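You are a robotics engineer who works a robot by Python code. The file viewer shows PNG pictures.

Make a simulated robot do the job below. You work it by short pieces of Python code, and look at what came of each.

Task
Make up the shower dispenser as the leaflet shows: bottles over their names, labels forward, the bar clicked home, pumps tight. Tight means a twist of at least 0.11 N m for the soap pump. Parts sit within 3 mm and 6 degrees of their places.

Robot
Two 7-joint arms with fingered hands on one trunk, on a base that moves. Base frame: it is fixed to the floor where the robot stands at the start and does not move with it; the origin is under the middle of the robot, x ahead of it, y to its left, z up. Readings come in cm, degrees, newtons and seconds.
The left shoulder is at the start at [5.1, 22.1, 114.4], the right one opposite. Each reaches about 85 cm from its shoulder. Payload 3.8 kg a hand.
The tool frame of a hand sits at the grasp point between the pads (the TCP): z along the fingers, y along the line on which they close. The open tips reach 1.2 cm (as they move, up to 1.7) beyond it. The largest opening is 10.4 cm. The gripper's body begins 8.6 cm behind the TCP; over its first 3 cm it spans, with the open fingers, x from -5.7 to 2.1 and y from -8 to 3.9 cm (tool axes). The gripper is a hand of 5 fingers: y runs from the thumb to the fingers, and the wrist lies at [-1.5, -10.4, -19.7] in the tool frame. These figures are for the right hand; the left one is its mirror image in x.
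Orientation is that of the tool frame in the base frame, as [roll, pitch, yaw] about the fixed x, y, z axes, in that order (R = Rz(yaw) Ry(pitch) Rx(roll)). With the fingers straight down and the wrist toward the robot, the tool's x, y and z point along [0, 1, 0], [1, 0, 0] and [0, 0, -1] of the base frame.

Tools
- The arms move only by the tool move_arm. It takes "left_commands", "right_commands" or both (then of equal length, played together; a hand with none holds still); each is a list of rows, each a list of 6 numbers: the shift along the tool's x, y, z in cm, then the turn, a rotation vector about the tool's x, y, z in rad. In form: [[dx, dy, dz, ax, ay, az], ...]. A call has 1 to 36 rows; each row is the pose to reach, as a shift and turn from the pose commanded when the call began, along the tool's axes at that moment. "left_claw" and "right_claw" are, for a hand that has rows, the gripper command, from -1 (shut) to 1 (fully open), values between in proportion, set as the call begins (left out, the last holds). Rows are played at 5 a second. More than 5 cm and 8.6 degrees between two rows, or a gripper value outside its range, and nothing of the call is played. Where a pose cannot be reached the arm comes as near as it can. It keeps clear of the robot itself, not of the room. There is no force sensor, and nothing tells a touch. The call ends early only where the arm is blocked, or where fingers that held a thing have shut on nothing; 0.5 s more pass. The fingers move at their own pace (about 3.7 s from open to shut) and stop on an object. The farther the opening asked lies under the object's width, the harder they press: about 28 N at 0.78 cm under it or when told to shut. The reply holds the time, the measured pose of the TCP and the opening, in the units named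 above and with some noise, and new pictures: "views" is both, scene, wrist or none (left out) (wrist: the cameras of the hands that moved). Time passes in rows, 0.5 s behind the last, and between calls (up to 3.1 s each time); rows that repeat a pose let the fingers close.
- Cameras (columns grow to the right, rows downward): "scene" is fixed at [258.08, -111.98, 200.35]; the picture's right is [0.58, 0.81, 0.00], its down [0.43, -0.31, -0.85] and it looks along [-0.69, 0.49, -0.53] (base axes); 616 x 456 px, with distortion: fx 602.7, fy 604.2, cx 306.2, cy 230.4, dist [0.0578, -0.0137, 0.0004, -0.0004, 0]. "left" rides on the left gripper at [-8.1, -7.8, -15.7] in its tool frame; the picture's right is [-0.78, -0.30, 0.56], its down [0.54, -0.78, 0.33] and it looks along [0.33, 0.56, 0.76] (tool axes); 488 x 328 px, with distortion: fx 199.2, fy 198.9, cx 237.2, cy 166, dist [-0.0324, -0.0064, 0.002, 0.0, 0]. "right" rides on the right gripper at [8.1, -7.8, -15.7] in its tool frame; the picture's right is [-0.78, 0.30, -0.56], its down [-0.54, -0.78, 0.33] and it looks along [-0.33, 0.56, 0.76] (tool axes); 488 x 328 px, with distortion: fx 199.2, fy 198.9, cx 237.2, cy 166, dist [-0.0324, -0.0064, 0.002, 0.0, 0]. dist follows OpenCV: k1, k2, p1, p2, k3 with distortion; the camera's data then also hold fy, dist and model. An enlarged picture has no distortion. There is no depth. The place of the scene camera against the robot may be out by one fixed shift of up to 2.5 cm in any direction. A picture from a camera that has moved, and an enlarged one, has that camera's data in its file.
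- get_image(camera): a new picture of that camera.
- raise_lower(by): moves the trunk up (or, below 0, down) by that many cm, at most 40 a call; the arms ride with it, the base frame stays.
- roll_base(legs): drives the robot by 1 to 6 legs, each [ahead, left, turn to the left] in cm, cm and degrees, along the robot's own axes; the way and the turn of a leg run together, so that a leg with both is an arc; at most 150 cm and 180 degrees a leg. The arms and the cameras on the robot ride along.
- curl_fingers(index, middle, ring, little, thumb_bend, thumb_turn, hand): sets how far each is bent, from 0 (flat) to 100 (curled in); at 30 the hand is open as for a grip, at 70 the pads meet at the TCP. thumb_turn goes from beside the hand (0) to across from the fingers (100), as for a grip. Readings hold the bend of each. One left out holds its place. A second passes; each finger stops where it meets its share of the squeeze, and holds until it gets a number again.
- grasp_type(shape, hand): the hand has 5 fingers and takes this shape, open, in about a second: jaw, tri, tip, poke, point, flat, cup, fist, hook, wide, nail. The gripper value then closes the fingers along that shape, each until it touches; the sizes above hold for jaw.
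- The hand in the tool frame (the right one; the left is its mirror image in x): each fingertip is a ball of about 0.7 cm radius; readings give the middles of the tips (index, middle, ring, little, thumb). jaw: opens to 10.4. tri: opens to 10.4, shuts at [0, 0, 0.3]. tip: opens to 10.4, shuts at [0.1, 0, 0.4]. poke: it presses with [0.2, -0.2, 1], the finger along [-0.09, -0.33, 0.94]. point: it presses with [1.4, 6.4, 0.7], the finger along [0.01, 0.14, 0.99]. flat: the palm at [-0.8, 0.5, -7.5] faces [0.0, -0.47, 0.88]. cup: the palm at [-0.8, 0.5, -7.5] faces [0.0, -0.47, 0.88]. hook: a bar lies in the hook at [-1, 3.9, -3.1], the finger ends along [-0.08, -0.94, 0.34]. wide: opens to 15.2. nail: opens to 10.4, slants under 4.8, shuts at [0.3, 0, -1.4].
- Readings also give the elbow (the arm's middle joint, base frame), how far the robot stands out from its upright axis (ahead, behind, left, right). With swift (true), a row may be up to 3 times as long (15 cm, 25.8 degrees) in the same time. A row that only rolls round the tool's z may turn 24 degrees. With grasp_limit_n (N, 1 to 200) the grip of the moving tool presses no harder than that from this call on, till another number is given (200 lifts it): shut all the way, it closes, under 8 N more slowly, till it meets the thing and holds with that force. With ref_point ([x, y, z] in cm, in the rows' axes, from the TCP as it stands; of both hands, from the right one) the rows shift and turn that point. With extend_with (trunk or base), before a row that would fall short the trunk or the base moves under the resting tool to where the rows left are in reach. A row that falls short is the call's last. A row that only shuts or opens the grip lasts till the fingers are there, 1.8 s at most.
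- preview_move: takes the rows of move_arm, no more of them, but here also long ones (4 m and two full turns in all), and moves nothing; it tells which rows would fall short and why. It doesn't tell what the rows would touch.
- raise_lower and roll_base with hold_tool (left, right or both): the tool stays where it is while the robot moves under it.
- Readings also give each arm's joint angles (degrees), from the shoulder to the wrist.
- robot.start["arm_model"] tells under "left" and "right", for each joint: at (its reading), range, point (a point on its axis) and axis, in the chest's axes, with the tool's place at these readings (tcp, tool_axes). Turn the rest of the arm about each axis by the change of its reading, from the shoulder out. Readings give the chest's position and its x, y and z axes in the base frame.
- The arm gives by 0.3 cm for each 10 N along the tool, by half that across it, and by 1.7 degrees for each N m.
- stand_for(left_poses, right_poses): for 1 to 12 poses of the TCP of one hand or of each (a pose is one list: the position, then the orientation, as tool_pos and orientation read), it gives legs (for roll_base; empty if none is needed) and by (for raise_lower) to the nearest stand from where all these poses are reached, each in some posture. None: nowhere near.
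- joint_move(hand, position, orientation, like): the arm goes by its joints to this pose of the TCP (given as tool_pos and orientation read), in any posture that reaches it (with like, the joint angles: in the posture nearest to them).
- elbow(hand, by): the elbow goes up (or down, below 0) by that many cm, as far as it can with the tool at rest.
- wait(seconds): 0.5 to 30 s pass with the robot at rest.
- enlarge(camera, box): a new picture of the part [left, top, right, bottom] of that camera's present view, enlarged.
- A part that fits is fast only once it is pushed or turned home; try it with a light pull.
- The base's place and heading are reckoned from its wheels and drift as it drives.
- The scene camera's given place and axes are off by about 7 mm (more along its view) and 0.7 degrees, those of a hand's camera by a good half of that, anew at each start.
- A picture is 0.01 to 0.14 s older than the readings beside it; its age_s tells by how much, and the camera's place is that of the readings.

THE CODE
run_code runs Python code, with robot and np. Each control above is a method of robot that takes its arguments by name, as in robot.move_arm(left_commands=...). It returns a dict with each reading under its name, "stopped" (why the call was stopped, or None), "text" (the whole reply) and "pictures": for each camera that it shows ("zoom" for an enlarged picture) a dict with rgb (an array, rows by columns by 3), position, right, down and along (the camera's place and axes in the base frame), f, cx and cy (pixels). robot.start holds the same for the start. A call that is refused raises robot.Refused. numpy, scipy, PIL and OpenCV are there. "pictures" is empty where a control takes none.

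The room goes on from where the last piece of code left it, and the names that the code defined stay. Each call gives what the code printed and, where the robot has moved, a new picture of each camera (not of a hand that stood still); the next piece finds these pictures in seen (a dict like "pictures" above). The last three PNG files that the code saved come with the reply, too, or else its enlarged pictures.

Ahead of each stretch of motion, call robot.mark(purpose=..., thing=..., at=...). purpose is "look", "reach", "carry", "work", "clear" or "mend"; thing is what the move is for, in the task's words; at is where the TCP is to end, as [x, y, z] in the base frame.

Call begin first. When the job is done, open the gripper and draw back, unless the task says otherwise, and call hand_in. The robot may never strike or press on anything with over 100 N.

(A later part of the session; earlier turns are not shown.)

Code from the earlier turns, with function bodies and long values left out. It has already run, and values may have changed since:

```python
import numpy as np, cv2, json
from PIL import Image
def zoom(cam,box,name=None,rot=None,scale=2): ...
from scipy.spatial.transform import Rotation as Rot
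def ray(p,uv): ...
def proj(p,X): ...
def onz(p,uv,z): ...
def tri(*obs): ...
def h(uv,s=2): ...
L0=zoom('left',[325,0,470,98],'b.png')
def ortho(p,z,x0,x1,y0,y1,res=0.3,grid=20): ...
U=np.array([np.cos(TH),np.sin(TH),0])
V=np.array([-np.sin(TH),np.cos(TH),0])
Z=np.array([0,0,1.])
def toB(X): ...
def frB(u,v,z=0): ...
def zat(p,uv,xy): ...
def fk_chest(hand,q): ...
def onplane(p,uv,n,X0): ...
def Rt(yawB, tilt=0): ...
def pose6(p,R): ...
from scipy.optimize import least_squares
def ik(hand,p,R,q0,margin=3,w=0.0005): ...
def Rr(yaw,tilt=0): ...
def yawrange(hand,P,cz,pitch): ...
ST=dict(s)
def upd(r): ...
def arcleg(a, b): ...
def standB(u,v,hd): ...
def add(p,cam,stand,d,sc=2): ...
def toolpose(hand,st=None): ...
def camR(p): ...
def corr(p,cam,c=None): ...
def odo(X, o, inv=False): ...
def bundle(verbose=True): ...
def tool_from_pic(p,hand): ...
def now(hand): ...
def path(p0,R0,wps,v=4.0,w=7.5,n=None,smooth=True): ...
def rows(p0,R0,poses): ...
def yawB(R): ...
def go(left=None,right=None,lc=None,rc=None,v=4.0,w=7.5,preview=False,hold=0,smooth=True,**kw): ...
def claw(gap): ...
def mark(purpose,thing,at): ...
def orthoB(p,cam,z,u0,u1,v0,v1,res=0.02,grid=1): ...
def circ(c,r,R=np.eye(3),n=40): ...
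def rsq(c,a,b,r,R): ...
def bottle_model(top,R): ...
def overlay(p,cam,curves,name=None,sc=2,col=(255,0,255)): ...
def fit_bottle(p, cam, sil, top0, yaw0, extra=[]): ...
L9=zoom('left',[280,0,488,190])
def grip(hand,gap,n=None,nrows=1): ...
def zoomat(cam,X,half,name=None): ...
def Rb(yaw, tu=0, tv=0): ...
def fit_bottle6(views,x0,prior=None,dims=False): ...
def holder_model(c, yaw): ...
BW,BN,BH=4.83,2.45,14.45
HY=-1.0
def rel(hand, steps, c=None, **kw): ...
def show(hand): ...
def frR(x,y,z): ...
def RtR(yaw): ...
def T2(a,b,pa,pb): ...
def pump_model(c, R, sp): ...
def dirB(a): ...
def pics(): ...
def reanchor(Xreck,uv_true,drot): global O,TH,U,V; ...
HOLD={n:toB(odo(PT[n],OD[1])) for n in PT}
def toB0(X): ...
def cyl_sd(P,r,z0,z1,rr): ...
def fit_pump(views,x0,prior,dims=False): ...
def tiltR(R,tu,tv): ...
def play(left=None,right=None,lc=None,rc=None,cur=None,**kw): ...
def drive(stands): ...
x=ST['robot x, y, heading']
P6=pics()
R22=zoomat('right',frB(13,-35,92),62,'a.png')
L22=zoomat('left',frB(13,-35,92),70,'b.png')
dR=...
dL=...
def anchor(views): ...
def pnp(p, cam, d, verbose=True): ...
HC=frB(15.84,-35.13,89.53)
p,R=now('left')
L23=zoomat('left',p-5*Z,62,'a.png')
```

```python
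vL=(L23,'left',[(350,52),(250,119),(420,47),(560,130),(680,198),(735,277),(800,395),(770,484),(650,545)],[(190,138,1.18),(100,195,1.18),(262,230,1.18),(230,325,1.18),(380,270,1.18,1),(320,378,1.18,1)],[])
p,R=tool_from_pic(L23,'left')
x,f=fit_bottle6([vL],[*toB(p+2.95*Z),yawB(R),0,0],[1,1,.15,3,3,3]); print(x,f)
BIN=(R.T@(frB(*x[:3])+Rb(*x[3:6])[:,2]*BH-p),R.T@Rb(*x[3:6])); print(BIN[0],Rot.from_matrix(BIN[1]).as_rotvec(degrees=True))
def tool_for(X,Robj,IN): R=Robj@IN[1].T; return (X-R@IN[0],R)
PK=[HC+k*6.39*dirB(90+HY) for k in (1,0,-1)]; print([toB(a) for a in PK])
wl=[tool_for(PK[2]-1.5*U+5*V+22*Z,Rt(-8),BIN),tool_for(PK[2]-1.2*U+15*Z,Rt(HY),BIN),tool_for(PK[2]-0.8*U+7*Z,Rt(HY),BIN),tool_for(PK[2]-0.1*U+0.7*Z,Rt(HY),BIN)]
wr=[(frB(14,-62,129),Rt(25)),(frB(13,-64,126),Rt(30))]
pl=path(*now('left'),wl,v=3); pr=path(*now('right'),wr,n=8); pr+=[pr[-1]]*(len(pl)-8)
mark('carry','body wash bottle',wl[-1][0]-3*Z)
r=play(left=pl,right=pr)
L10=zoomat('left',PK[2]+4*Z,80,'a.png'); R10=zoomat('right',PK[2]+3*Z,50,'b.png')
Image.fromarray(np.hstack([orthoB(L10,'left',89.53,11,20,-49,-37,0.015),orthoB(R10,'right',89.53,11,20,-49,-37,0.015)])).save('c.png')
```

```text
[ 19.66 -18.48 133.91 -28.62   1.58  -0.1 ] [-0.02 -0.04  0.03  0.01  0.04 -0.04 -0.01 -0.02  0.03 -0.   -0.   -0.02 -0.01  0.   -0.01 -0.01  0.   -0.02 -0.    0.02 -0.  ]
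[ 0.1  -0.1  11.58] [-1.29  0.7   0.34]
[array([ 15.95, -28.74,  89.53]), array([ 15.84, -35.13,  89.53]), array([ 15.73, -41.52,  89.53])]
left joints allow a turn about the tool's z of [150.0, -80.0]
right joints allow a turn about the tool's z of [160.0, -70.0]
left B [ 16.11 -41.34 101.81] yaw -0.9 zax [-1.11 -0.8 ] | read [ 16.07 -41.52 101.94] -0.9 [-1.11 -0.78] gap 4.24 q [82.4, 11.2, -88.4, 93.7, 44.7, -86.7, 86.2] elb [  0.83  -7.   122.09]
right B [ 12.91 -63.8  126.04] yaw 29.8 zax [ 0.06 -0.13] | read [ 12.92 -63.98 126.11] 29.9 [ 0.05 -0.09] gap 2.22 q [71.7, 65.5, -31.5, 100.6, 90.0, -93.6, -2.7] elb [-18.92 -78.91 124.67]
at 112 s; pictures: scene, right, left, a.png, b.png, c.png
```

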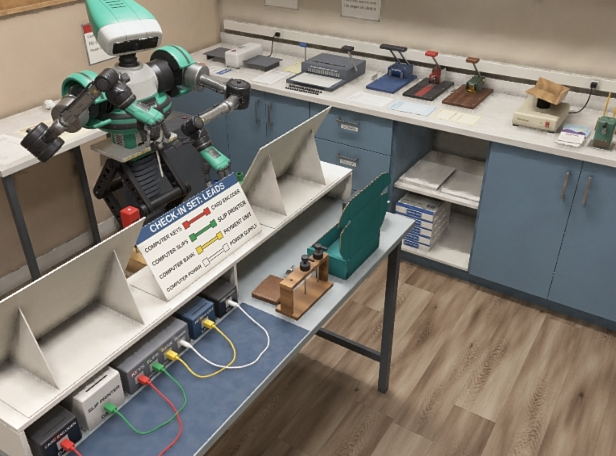

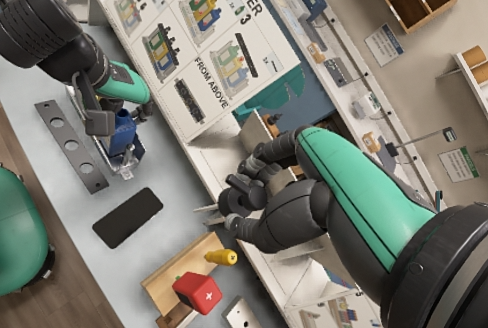

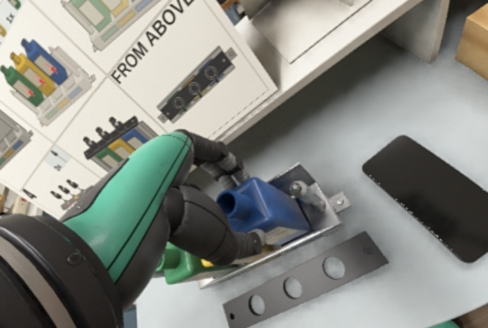

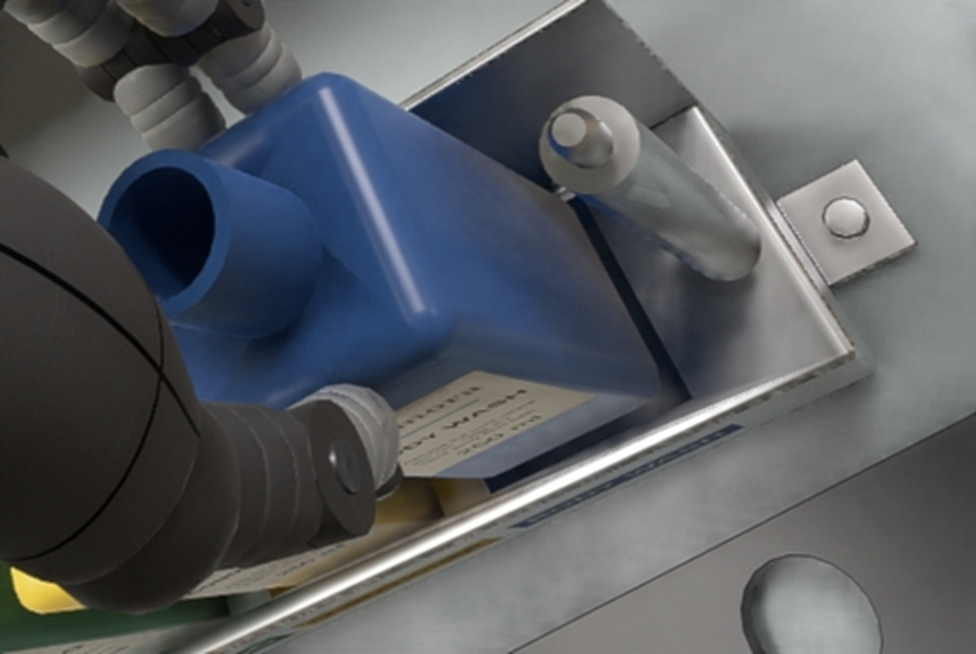

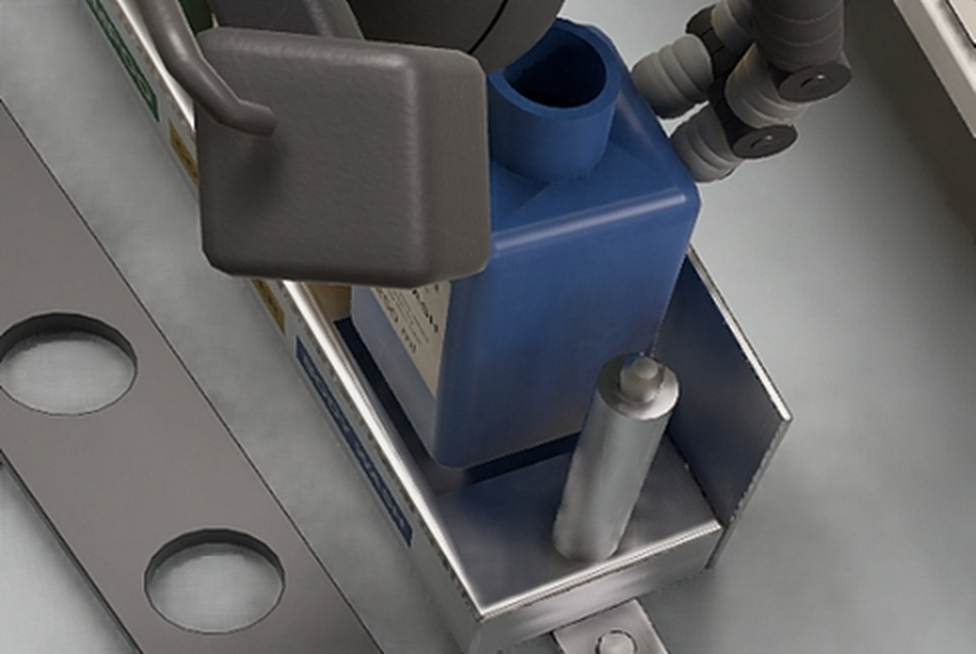

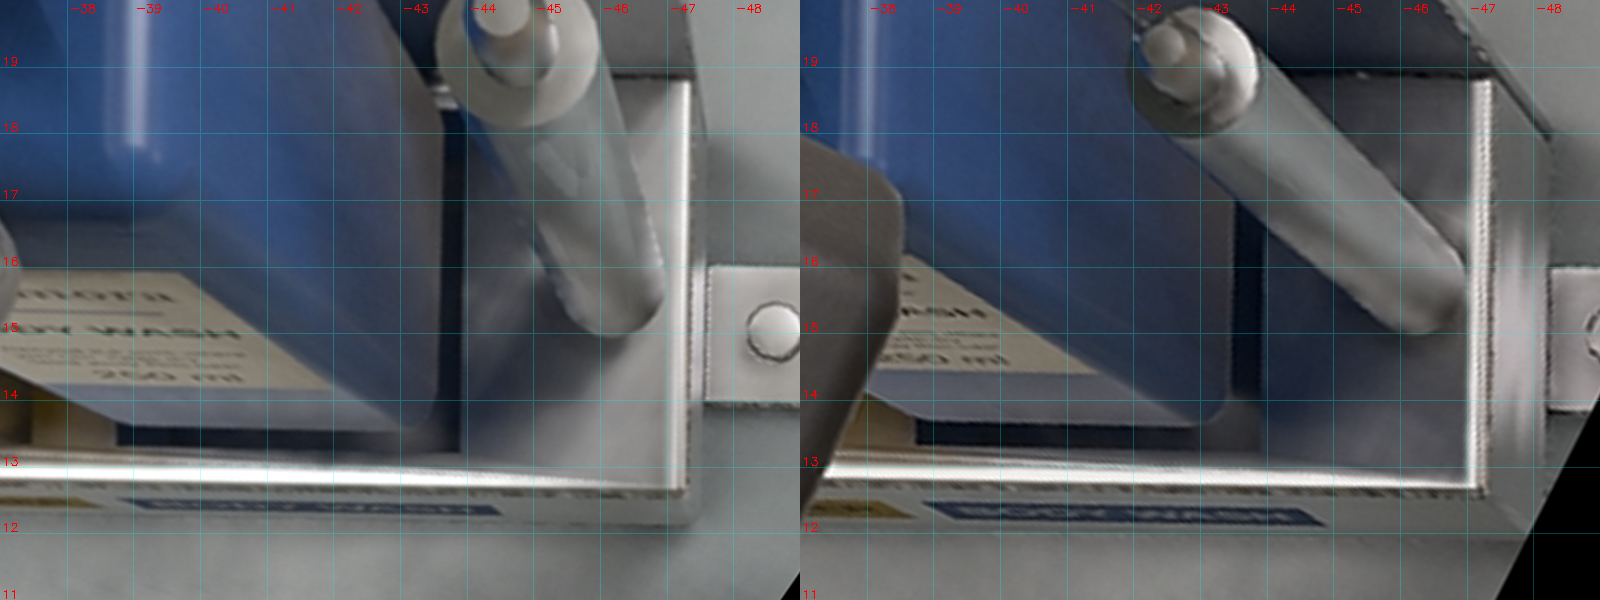

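```python
mark('carry','body wash bottle',frB(16.1,-41.4,98.8))
r=rel('left',[(-0.03,0,-z) for z in (0.35,0.8,1.3,1.9,2.4,2.8)])
L10=zoomat('left',PK[2]+2*Z,80,'a.png'); R10=zoomat('right',PK[2]+3*Z,50,'b.png')
```

```text
left B [ 16.12 -41.33  99.23] yaw -0.9 zax [-0.99 -0.86] | read [ 15.91 -41.51  99.24] -0.8 [-1.11 -0.78] gap 4.24 q [79.9, 11.1, -90.1, 92.7, 42.0, -84.6, 87.2] elb [  0.72  -6.8  120.71]
at 113 s; pictures: scene, left, a.png, b.png
```

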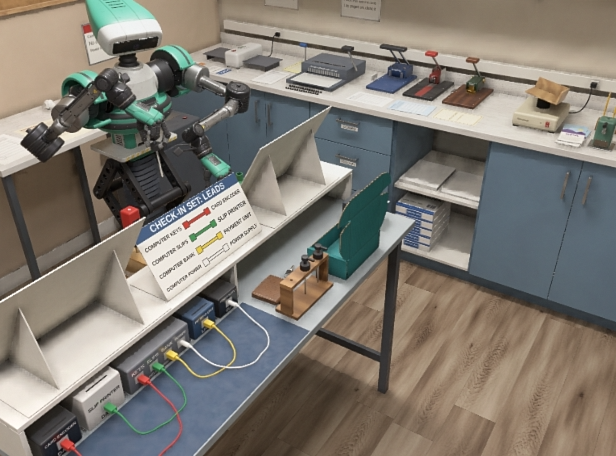

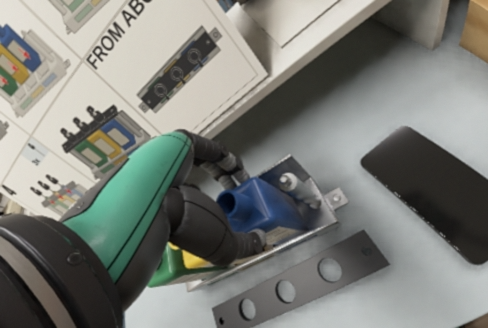

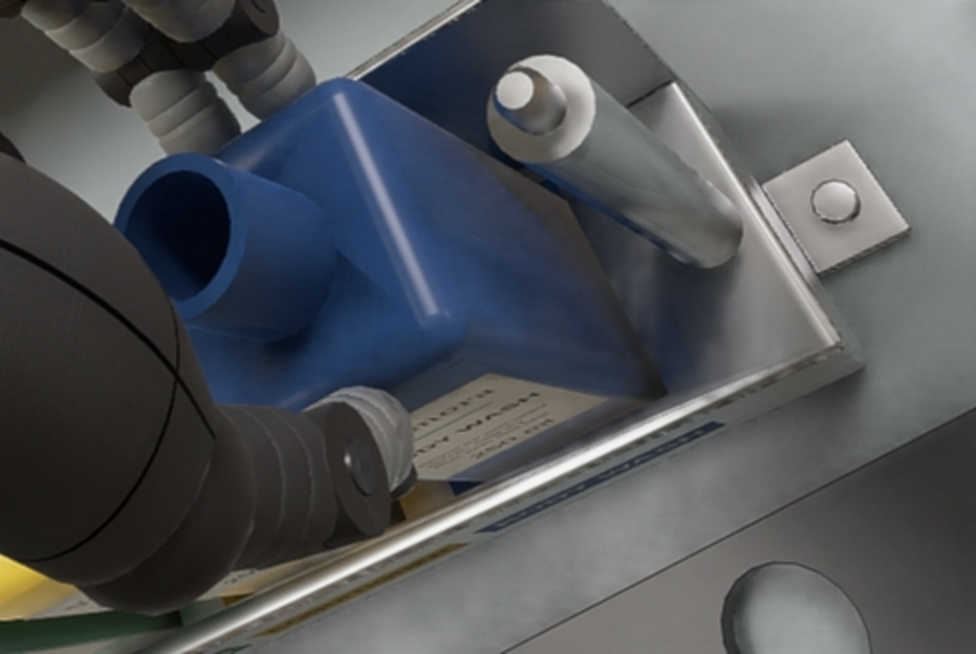

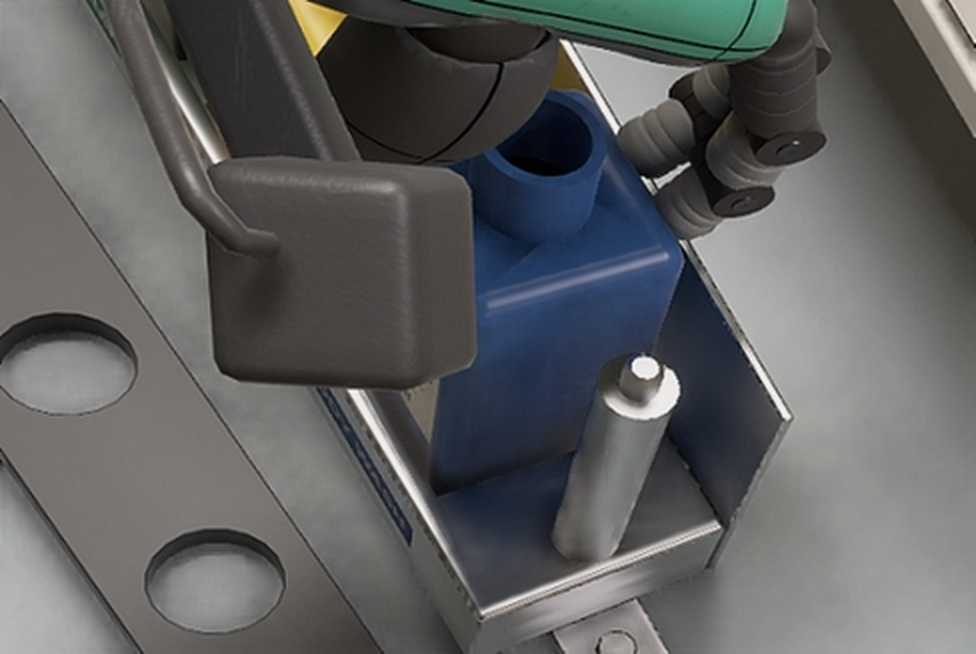

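```python
q=corr(L0,'left'); X=onz(q,h((461,558)),87.0); print('thick',87.0-zat(q,h((459,571)),X)[2])
q=corr(L9,'left'); X=onz(q,h((651,536)),87.0); print('thick',87.0-zat(q,h((643,545)),X)[2])
mark('carry','body wash bottle',frB(16.1,-41.4,98.8))
r=rel('left',[(0,0,-0.45)])
mark('clear','body wash bottle',frB(15,-41.4,105))
r=grip('left',7.0)
L10=zoomat('left',PK[2]+5*Z,80); overlay(L10,'left',bottle_model(PK[2]+12.05*Z,Rt(HY))[:4]+holder_model(HC,HY),'a.png')
mark('reach','bar',frB(5.4,-37.1,87.3))
r=go(left=[(frB(15.8,-41.4,105),Rt(0)),(frB(4.2,-37.5,105),Rt(2.4)),(frB(4.4,-37.1,93),Rt(2.4))],lc=1,v=3)
print(ST['left_fingertips'])
p,R=now('left')
R24=zoomat('right',p+5*U,45,'b.png'); L24=zoomat('left',frB(10,-37,88),100,'c.png')
```

```text
thick 0.8163848103405087
thick 0.8195719735244609
left B [ 16.08 -41.35  99.06] yaw -0.9 zax [-0.82 -0.93] | read [ 15.93 -41.51  99.24] -1.0 [-0.81 -0.79] gap 4.25 q [79.7, 11.1, -90.2, 92.8, 41.7, -84.4, 87.2] elb [  0.24  -7.31 121.02]
left B [ 16.09 -41.27  98.64] yaw -0.9 zax [-1.08 -0.89] | read [ 15.96 -41.37  98.64] -0.9 [-1.01 -0.88] gap 7.3 q [79.5, 11.1, -90.5, 92.7, 41.6, -84.3, 87.4] elb [  0.51  -7.08 120.62]
[[-0.85, 4.29, 0.33], [0.75, 4.22, 0.46], [2.54, -0.74, -5.72], [3.7, -0.76, -6.52], [-0.05, -4.23, 0.36]] [43.0, 43.0, 96.0, 98.0, 42.0, 99.0] 115.3
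left joints allow a turn about the tool's z of [140.0, -80.0]
left joints allow a turn about the tool's z of [80.0, -70.0]
left B [  4.48 -37.21  93.02] yaw 2.6 zax [-0.08 -0.12] | read [  4.3  -37.35  93.04] 2.6 [-0.3  -0.11] gap 9.75 q [73.4, 16.7, -99.8, 114.7, 32.1, -95.3, 107.1] elb [ -0.84  -4.18 117.31]
[[-0.93, 5.38, 0.39], [0.85, 5.85, 0.42], [2.52, -0.72, -5.62], [3.72, -0.73, -6.18], [-0.01, -5.88, 0.19]]
at 120 s; pictures: scene, left, a.png, b.png, c.png
```

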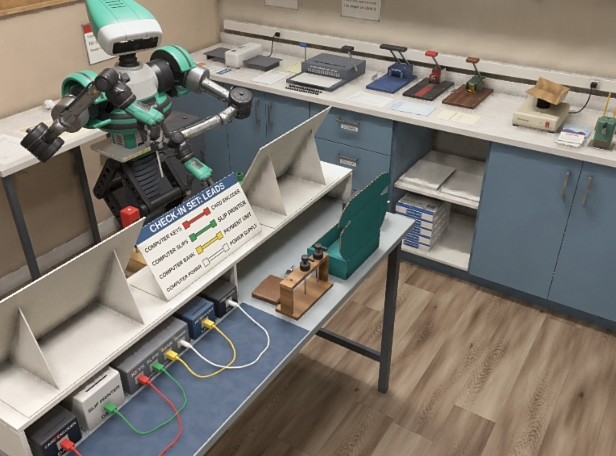

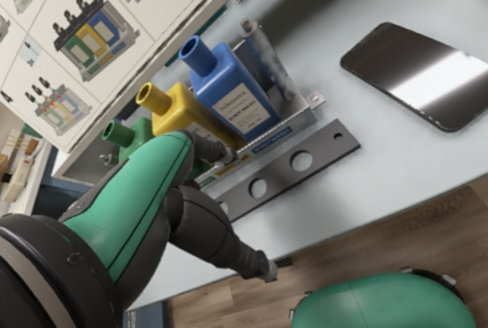

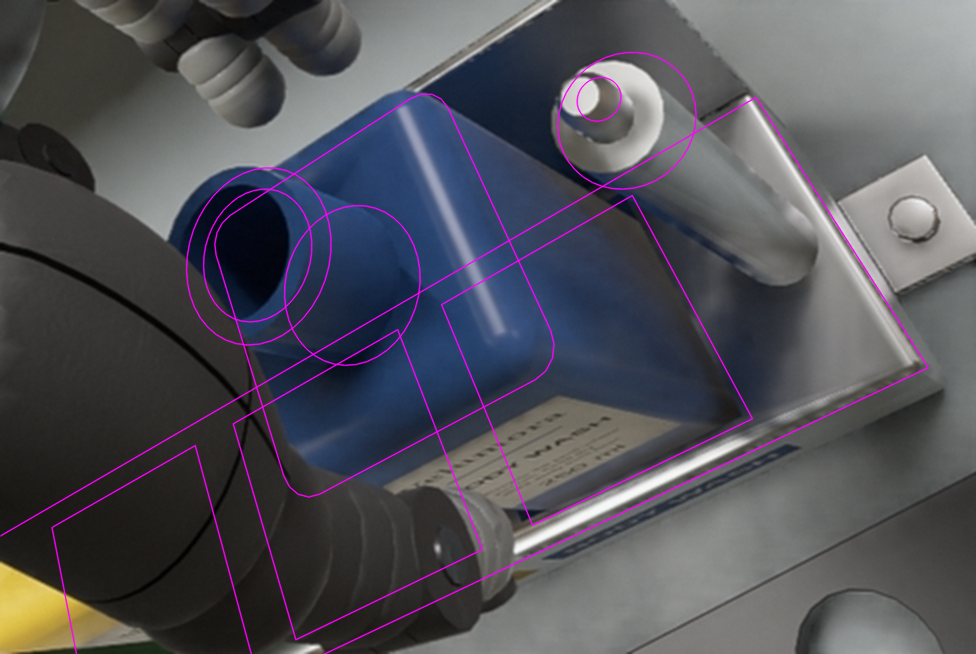

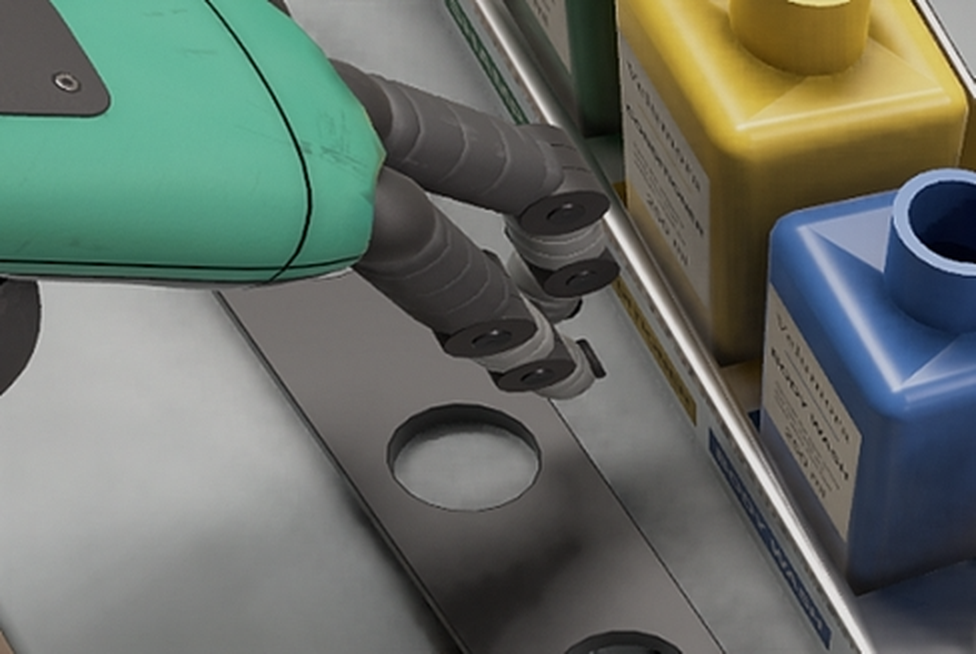

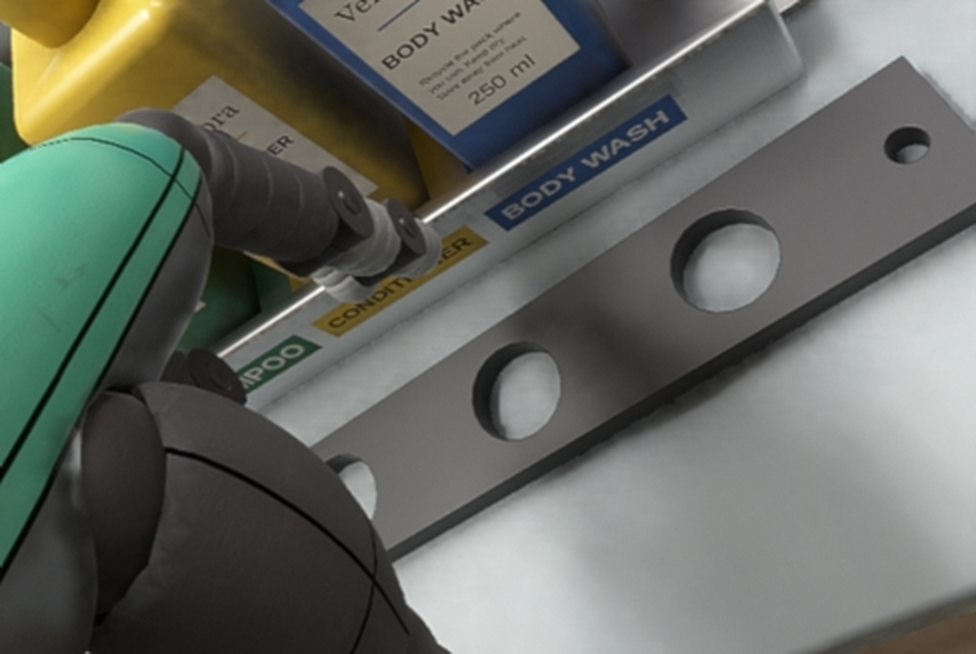

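```python
p,R=now('left'); q=corr(R24,'right')
for n,uv,xx in [('mPIP',(565,213),0.0),('mPIPout',(610,203),0.0),('mDIP',(583,276),0.1),('mDIPout',(619,268),0.1),('iPIP',(490,336),-1.9),('iDIP',(535,374),-1.75),('iDIPout',(574,368),-1.75),('inail',(597,358),-0.93),('mnail',(581,306),0.5)]:
    print(n,R.T@(onplane(q,h(uv),R[:,0],p+xx*R[:,0])-p))
q=corr(L24,'left')
print([toB(onz(q,h(uv),87.0)) for uv in [(517,391),(726,260),(907,145),(903,55),(310,447),(380,548)]],toB(onz(q,h((802,73)),86.18)))
L25=zoom('left',[90,5,300,160],'a.png'); R25=zoomat('right',HC+10*Z,75,'b.png')
```

```text
mPIP [-0.    6.26 -4.16]
mPIPout [-0.    7.06 -4.1 ]
mDIP [ 0.1   6.51 -1.21]
mDIPout [ 0.1   7.19 -1.13]
iPIP [-1.9   3.98 -3.86]
iDIP [-1.75  4.68 -1.38]
iDIPout [-1.75  5.38 -1.13]
inail [-0.93  6.18  0.52]
mnail [0.5  6.58 0.91]
[array([  8.41, -36.84,  87.  ]), array([  8.69, -43.24,  87.  ]), array([  8.93, -47.99,  87.  ]), array([ 11.06, -49.1 ,  87.  ]), array([ 10.24, -29.82,  87.  ]), array([  6.3 , -31.35,  87.  ])] [ 12.73 -47.15  86.18]
at 122 s; pictures: a.png, b.png
```

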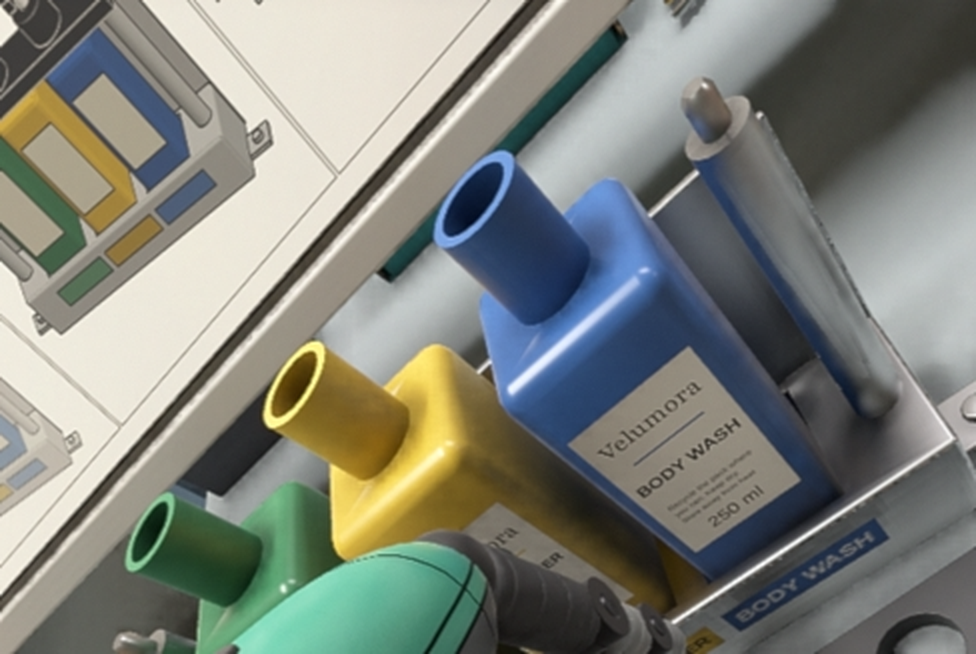

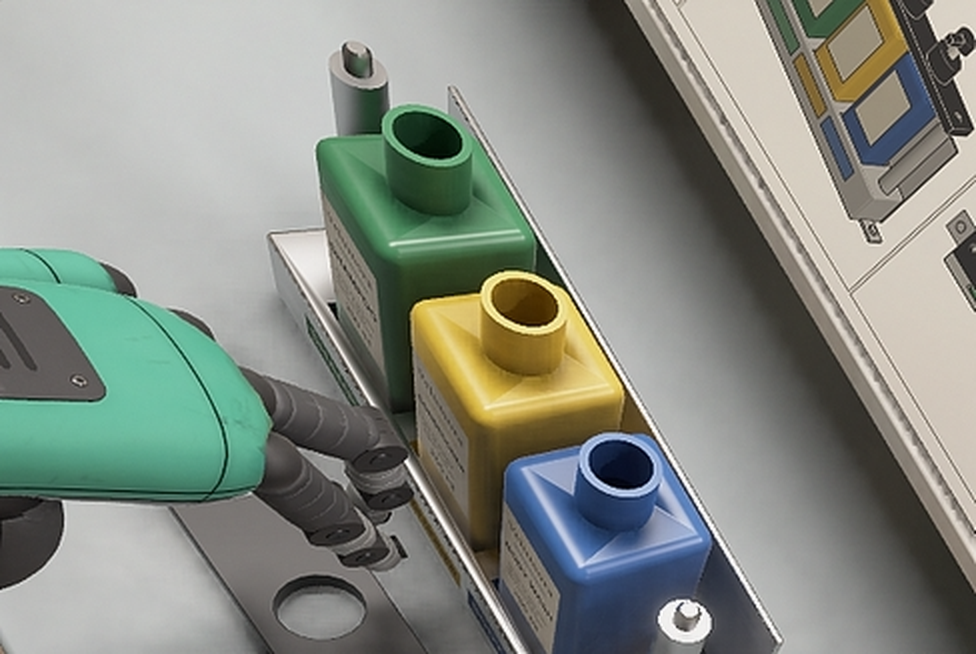

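```python
Rq=pnp(R25,'right',dict(pinL=(353,46),postL=(358,69),pinR=(687,608),postR=(685,622),hFL=(268,233),backL=(451,88)))
Lq=pnp(L25,'left',dict(postR=(717,128),hFR=(955,440),backR=(761,114),pinL=(119,642)))
for n,a_,b_ in [('g',(427,135),(151,533)),('y',(524,301),(294,384)),('b',(618,462),(474,199))]:
    X,e=T2(a_,b_,Rq,Lq); print(n,toB(X),e)
Lq=pnp(L24,'left',dict(h3=(517,391),h4=(726,260),h5=(907,145),bFR=(903,55)))
def go_true(hand,pic,wps,**kw):
    # waypoints given in the holder-true frame; pic is the corrected picture at the present pose
    pt,Rt_=tool_from_pic(pic,hand); p,R=now(hand); D=R@Rt_.T
    return go(**{hand:[(p+(a-pt),D@b) for a,b in wps]},**kw)
mark('reach','bar',frB(5.25,-37.09,87.35))
r=go_true('left',Lq,[(frB(5.2,-37.09,90.5),Rt(2.4)),(frB(5.2,-37.09,88.6),Rt(2.4))],v=1.5)
print(ST['left_fingertips'])
p,R=now('left')
R24=zoomat('right',p+5*U-4*V,55,'b.png'); L24=zoom('left',[195,95,395,229],'c.png')
```

```text
pnp right shift [-0.12 -0.27  0.04] [0.05 0.04 0.  ] rms 0.03055309132975072 tcp [ 12.79 -64.06 126.08] 29.844514528667208
pnp left shift [-0.27 -0.14 -0.01] [ 0.15  0.1  -0.04] rms 0.00903152232164054 tcp [  4.23 -37.35  93.04] 2.5920814037531406
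g [ 16.03 -28.63 101.67] [0.01, 0.01]
y [ 15.87 -35.13 101.7 ] [0.01, 0.01]
b [ 15.71 -41.43 101.71] [0.05, 0.05]
pnp left shift [-0.21 -0.11  0.01] [-0.02  0.03 -0.1 ] rms 0.013294250937255682 tcp [  4.29 -37.3   93.06] 2.5370983121677866
left joints allow a turn about the tool's z of [80.0, -80.0]
left B [  5.33 -36.95  88.45] yaw 2.6 zax [0.33 0.24] | read [  5.23 -37.05  88.6 ] 2.7 [0.29 0.21] gap 9.75 q [70.5, 16.2, -104.0, 109.3, 27.5, -90.1, 108.0] elb [ -1.26  -4.34 115.86]
[[-0.89, 5.52, 0.4], [0.85, 5.85, 0.42], [2.52, -0.72, -5.62], [3.72, -0.73, -6.18], [-0.01, -5.88, 0.19]]
at 125 s; pictures: scene, left, b.png, c.png
```

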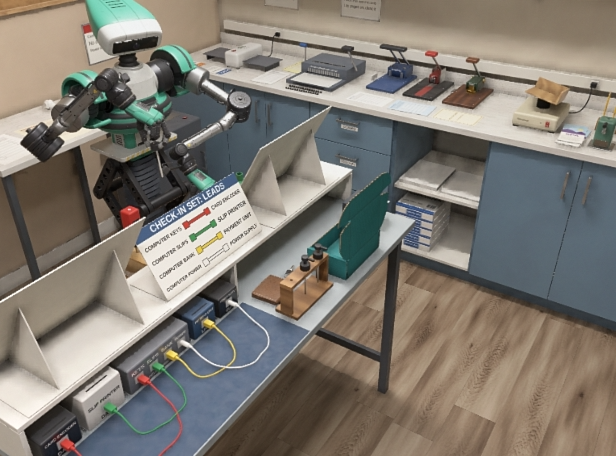

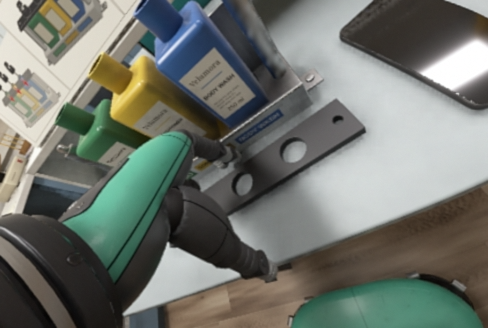

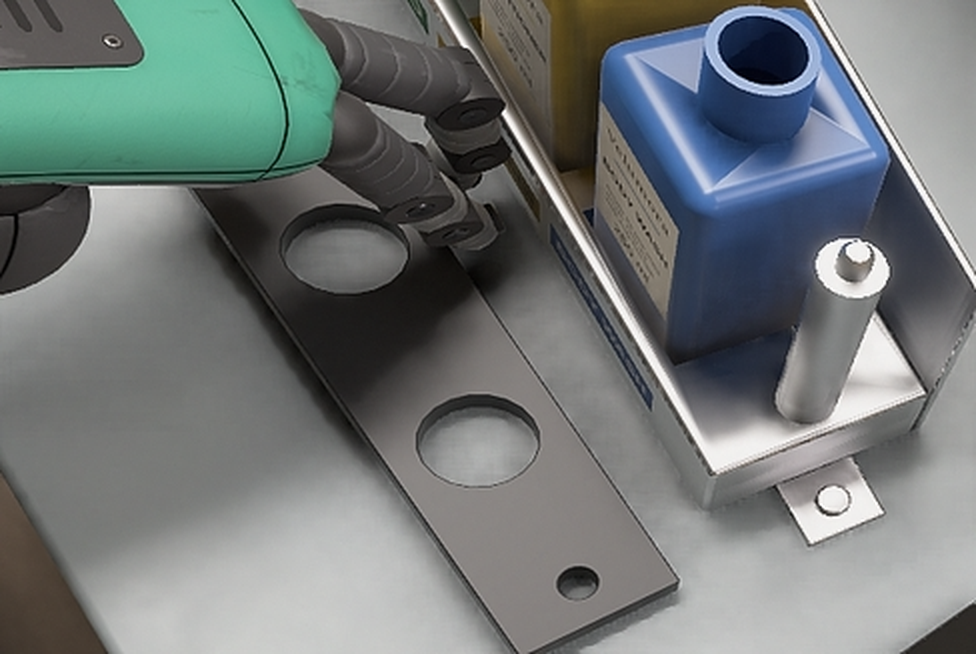

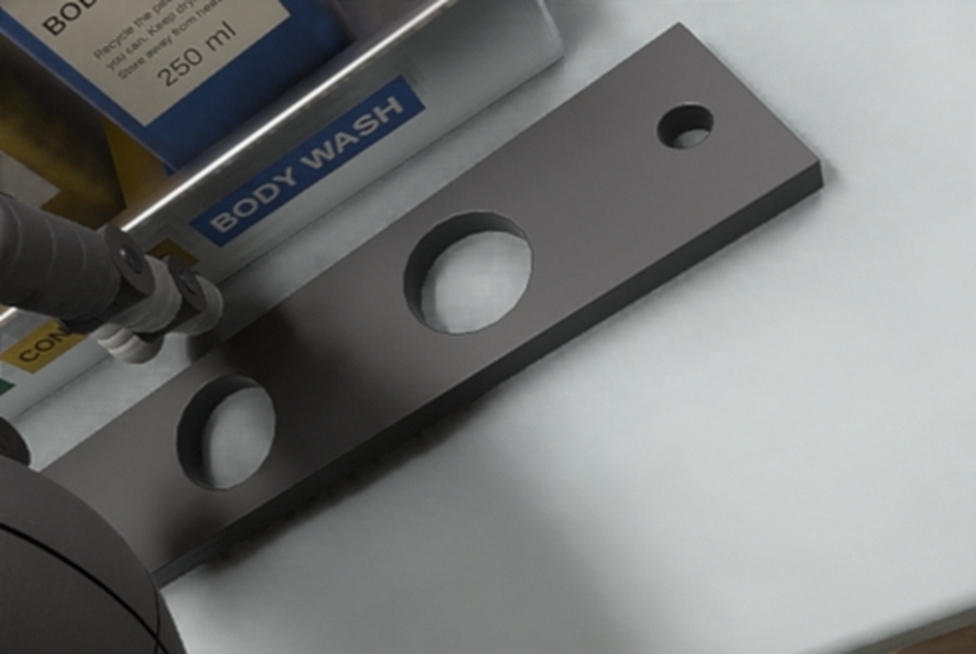

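```python
Lq=pnp(L24,'left',dict(h3=(226,433),h4=(468,272),h5=(685,125),bFR=(679,22),bNR=(820,159)))
mark('reach','bar',frB(5.45,-37.09,87.35))
r=go_true('left',Lq,[(frB(5.45,-37.08,88.1),Rt(2.4)),(frB(5.45,-37.08,87.35),Rt(2.4))],v=0.6)
print(ST['left_fingertips'])
p,R=now('left')
R24=zoomat('right',p+5*U-4*V,55,'b.png'); L24=zoom('left',[195,95,395,229],'c.png')
```

```text
pnp left shift [-0.14 -0.08  0.06] [ 0.03 -0.01 -0.26] rms 0.01480887320687016 tcp [  5.19 -37.05  88.52] 2.380444326736233
left joints allow a turn about the tool's z of [80.0, -80.0]
left B [  5.47 -37.03  87.39] yaw 2.6 zax [-0.05 -0.09] | read [  5.46 -37.15  87.52] 2.5 [-0.2  -0.11] gap 9.68 q [69.5, 16.0, -104.5, 107.7, 26.7, -88.5, 107.9] elb [ -1.87  -4.19 115.11]
[[-0.91, 5.69, 0.4], [0.95, 5.8, 0.37], [2.52, -0.72, -5.62], [3.72, -0.73, -6.18], [-0.01, -5.88, 0.19]]
at 128 s; pictures: scene, left, b.png, c.png
```

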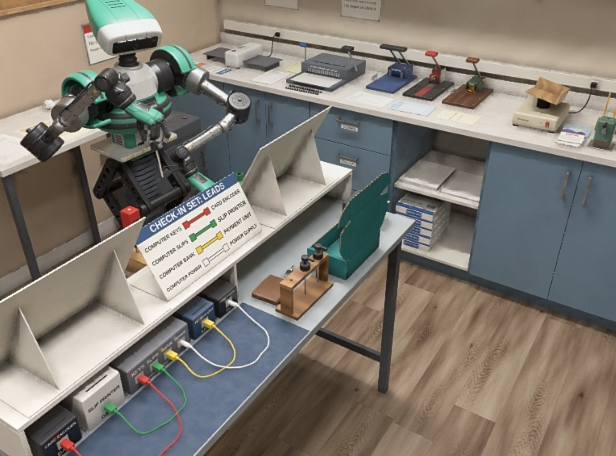

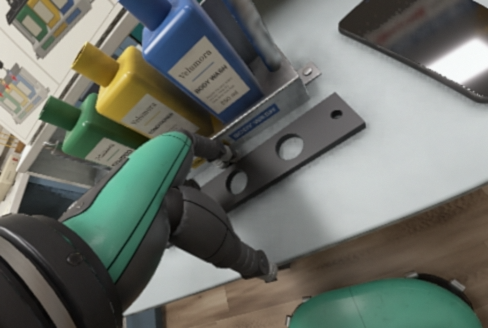

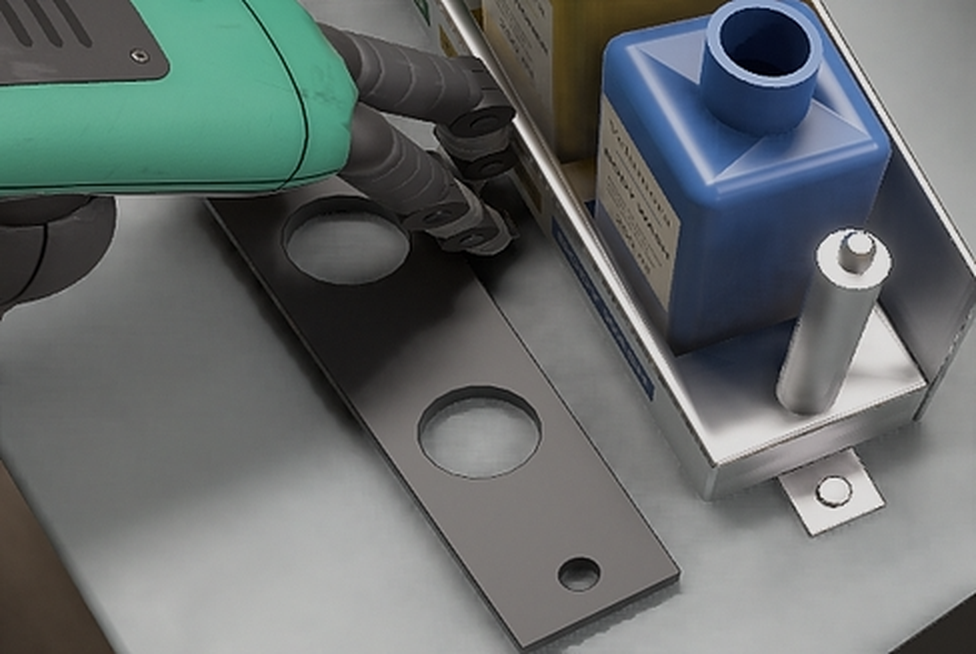

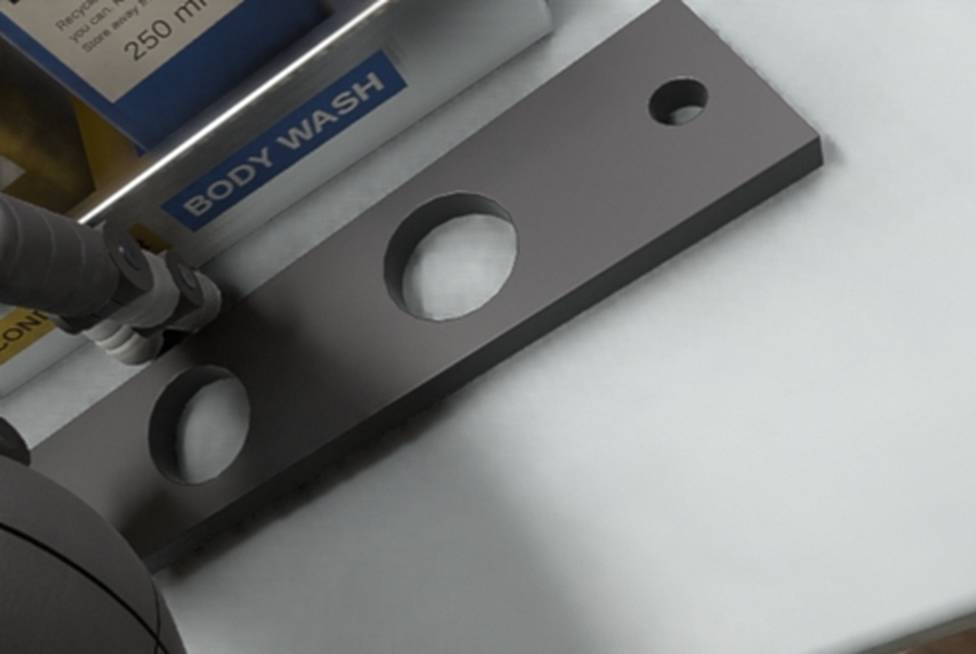

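```python
Lq=pnp(L24,'left',dict(h3=(199,425),h4=(451,256),h5=(678,100),bNR=(820,135)))
mark('reach','bar',frB(5.45,-37.09,87.3))
r=rel('left',[(0,0,-0.17)]*10,c=-1,grasp_limit_n=12)
print(ST['left_fingertips'],ST['left_bend'])
p,R=now('left')
R24=zoomat('right',p+2*U-4*V,55,'b.png'); L24=zoom('left',[195,115,395,249],'c.png')
```

```text
pnp left shift [-0.12 -0.09  0.01] [ 0.03  0.   -0.2 ] rms 0.01714399438370027 tcp [  5.33 -37.05  87.41] 2.4073352580248812
left B [  5.64 -36.97  87.18] yaw 2.7 zax [-0.1  -0.05] | read [  5.66 -37.06  87.24] 2.7 [-0.2  -0.01] gap 4.13 q [69.4, 16.1, -104.5, 107.4, 26.7, -88.2, 107.7] elb [ -1.43  -4.18 115.29]
[[-0.98, 2.57, 0.44], [0.82, 2.41, 0.37], [2.52, -0.72, -5.62], [3.72, -0.73, -6.18], [0.02, -3.17, 0.27]] [56.0, 56.0, 95.0, 96.0, 53.0, 100.0]
at 131 s; pictures: scene, left, b.png, c.png
```

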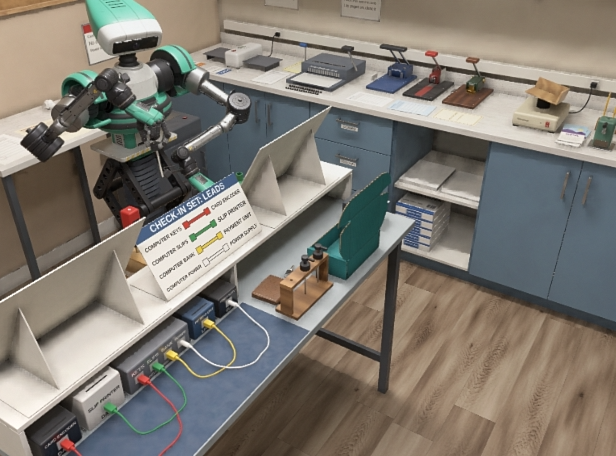

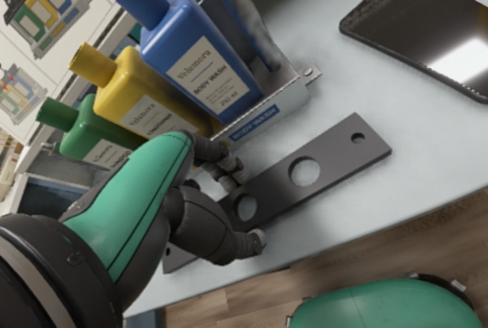

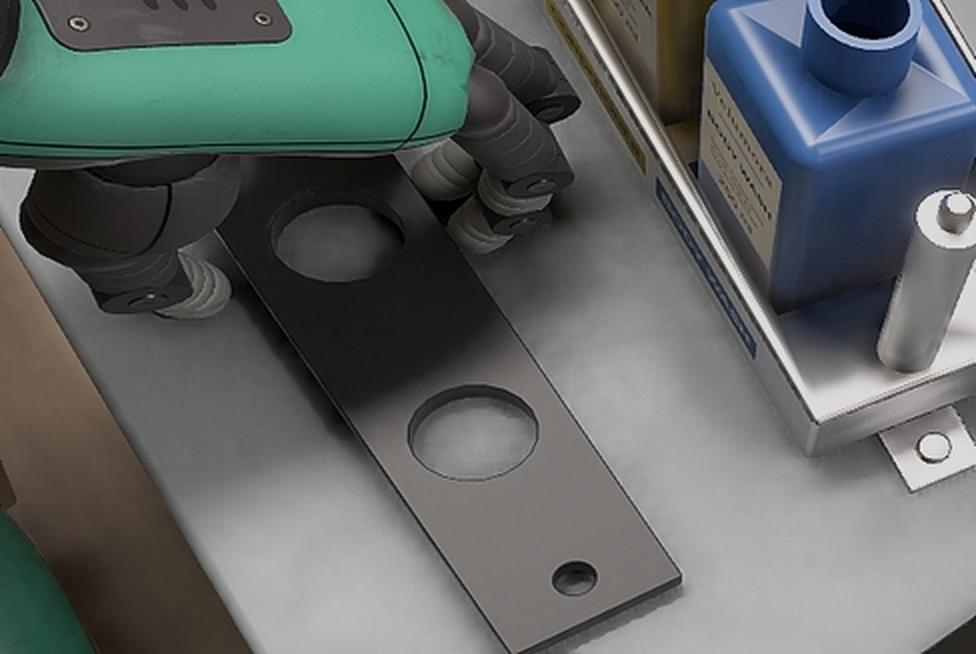

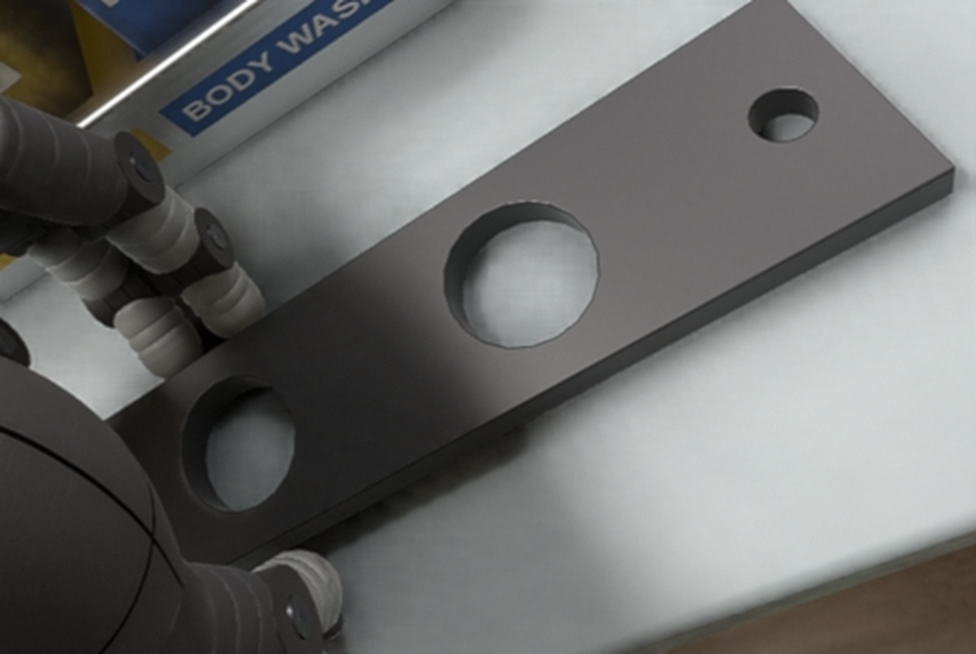

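```python
r=grip('left',0,12)
R24=zoomat('right',p+2*U-4*V,55,'b.png'); L24=zoom('left',[150,105,400,280],'c.png')
```

```text
left B [  5.63 -36.98  87.16] yaw 2.7 zax [-0.1  -0.05] | read [  5.65 -37.06  87.21] 2.7 [-0.2  -0.01] gap 3.55 q [69.4, 16.1, -104.5, 107.4, 26.7, -88.2, 107.8] elb [ -1.69  -4.36 115.22]
[[-0.96, 2.23, 0.45], [0.87, 2.27, 0.48], [2.51, -0.65, -5.86], [3.61, -0.75, -6.53], [0.04, -2.91, 0.28]] [58.0, 58.0, 97.0, 98.0, 55.0, 100.0] 131.9
left joints allow a turn about the tool's z of [80.0, -80.0]
at 132 s; pictures: scene, left, b.png, c.png
```

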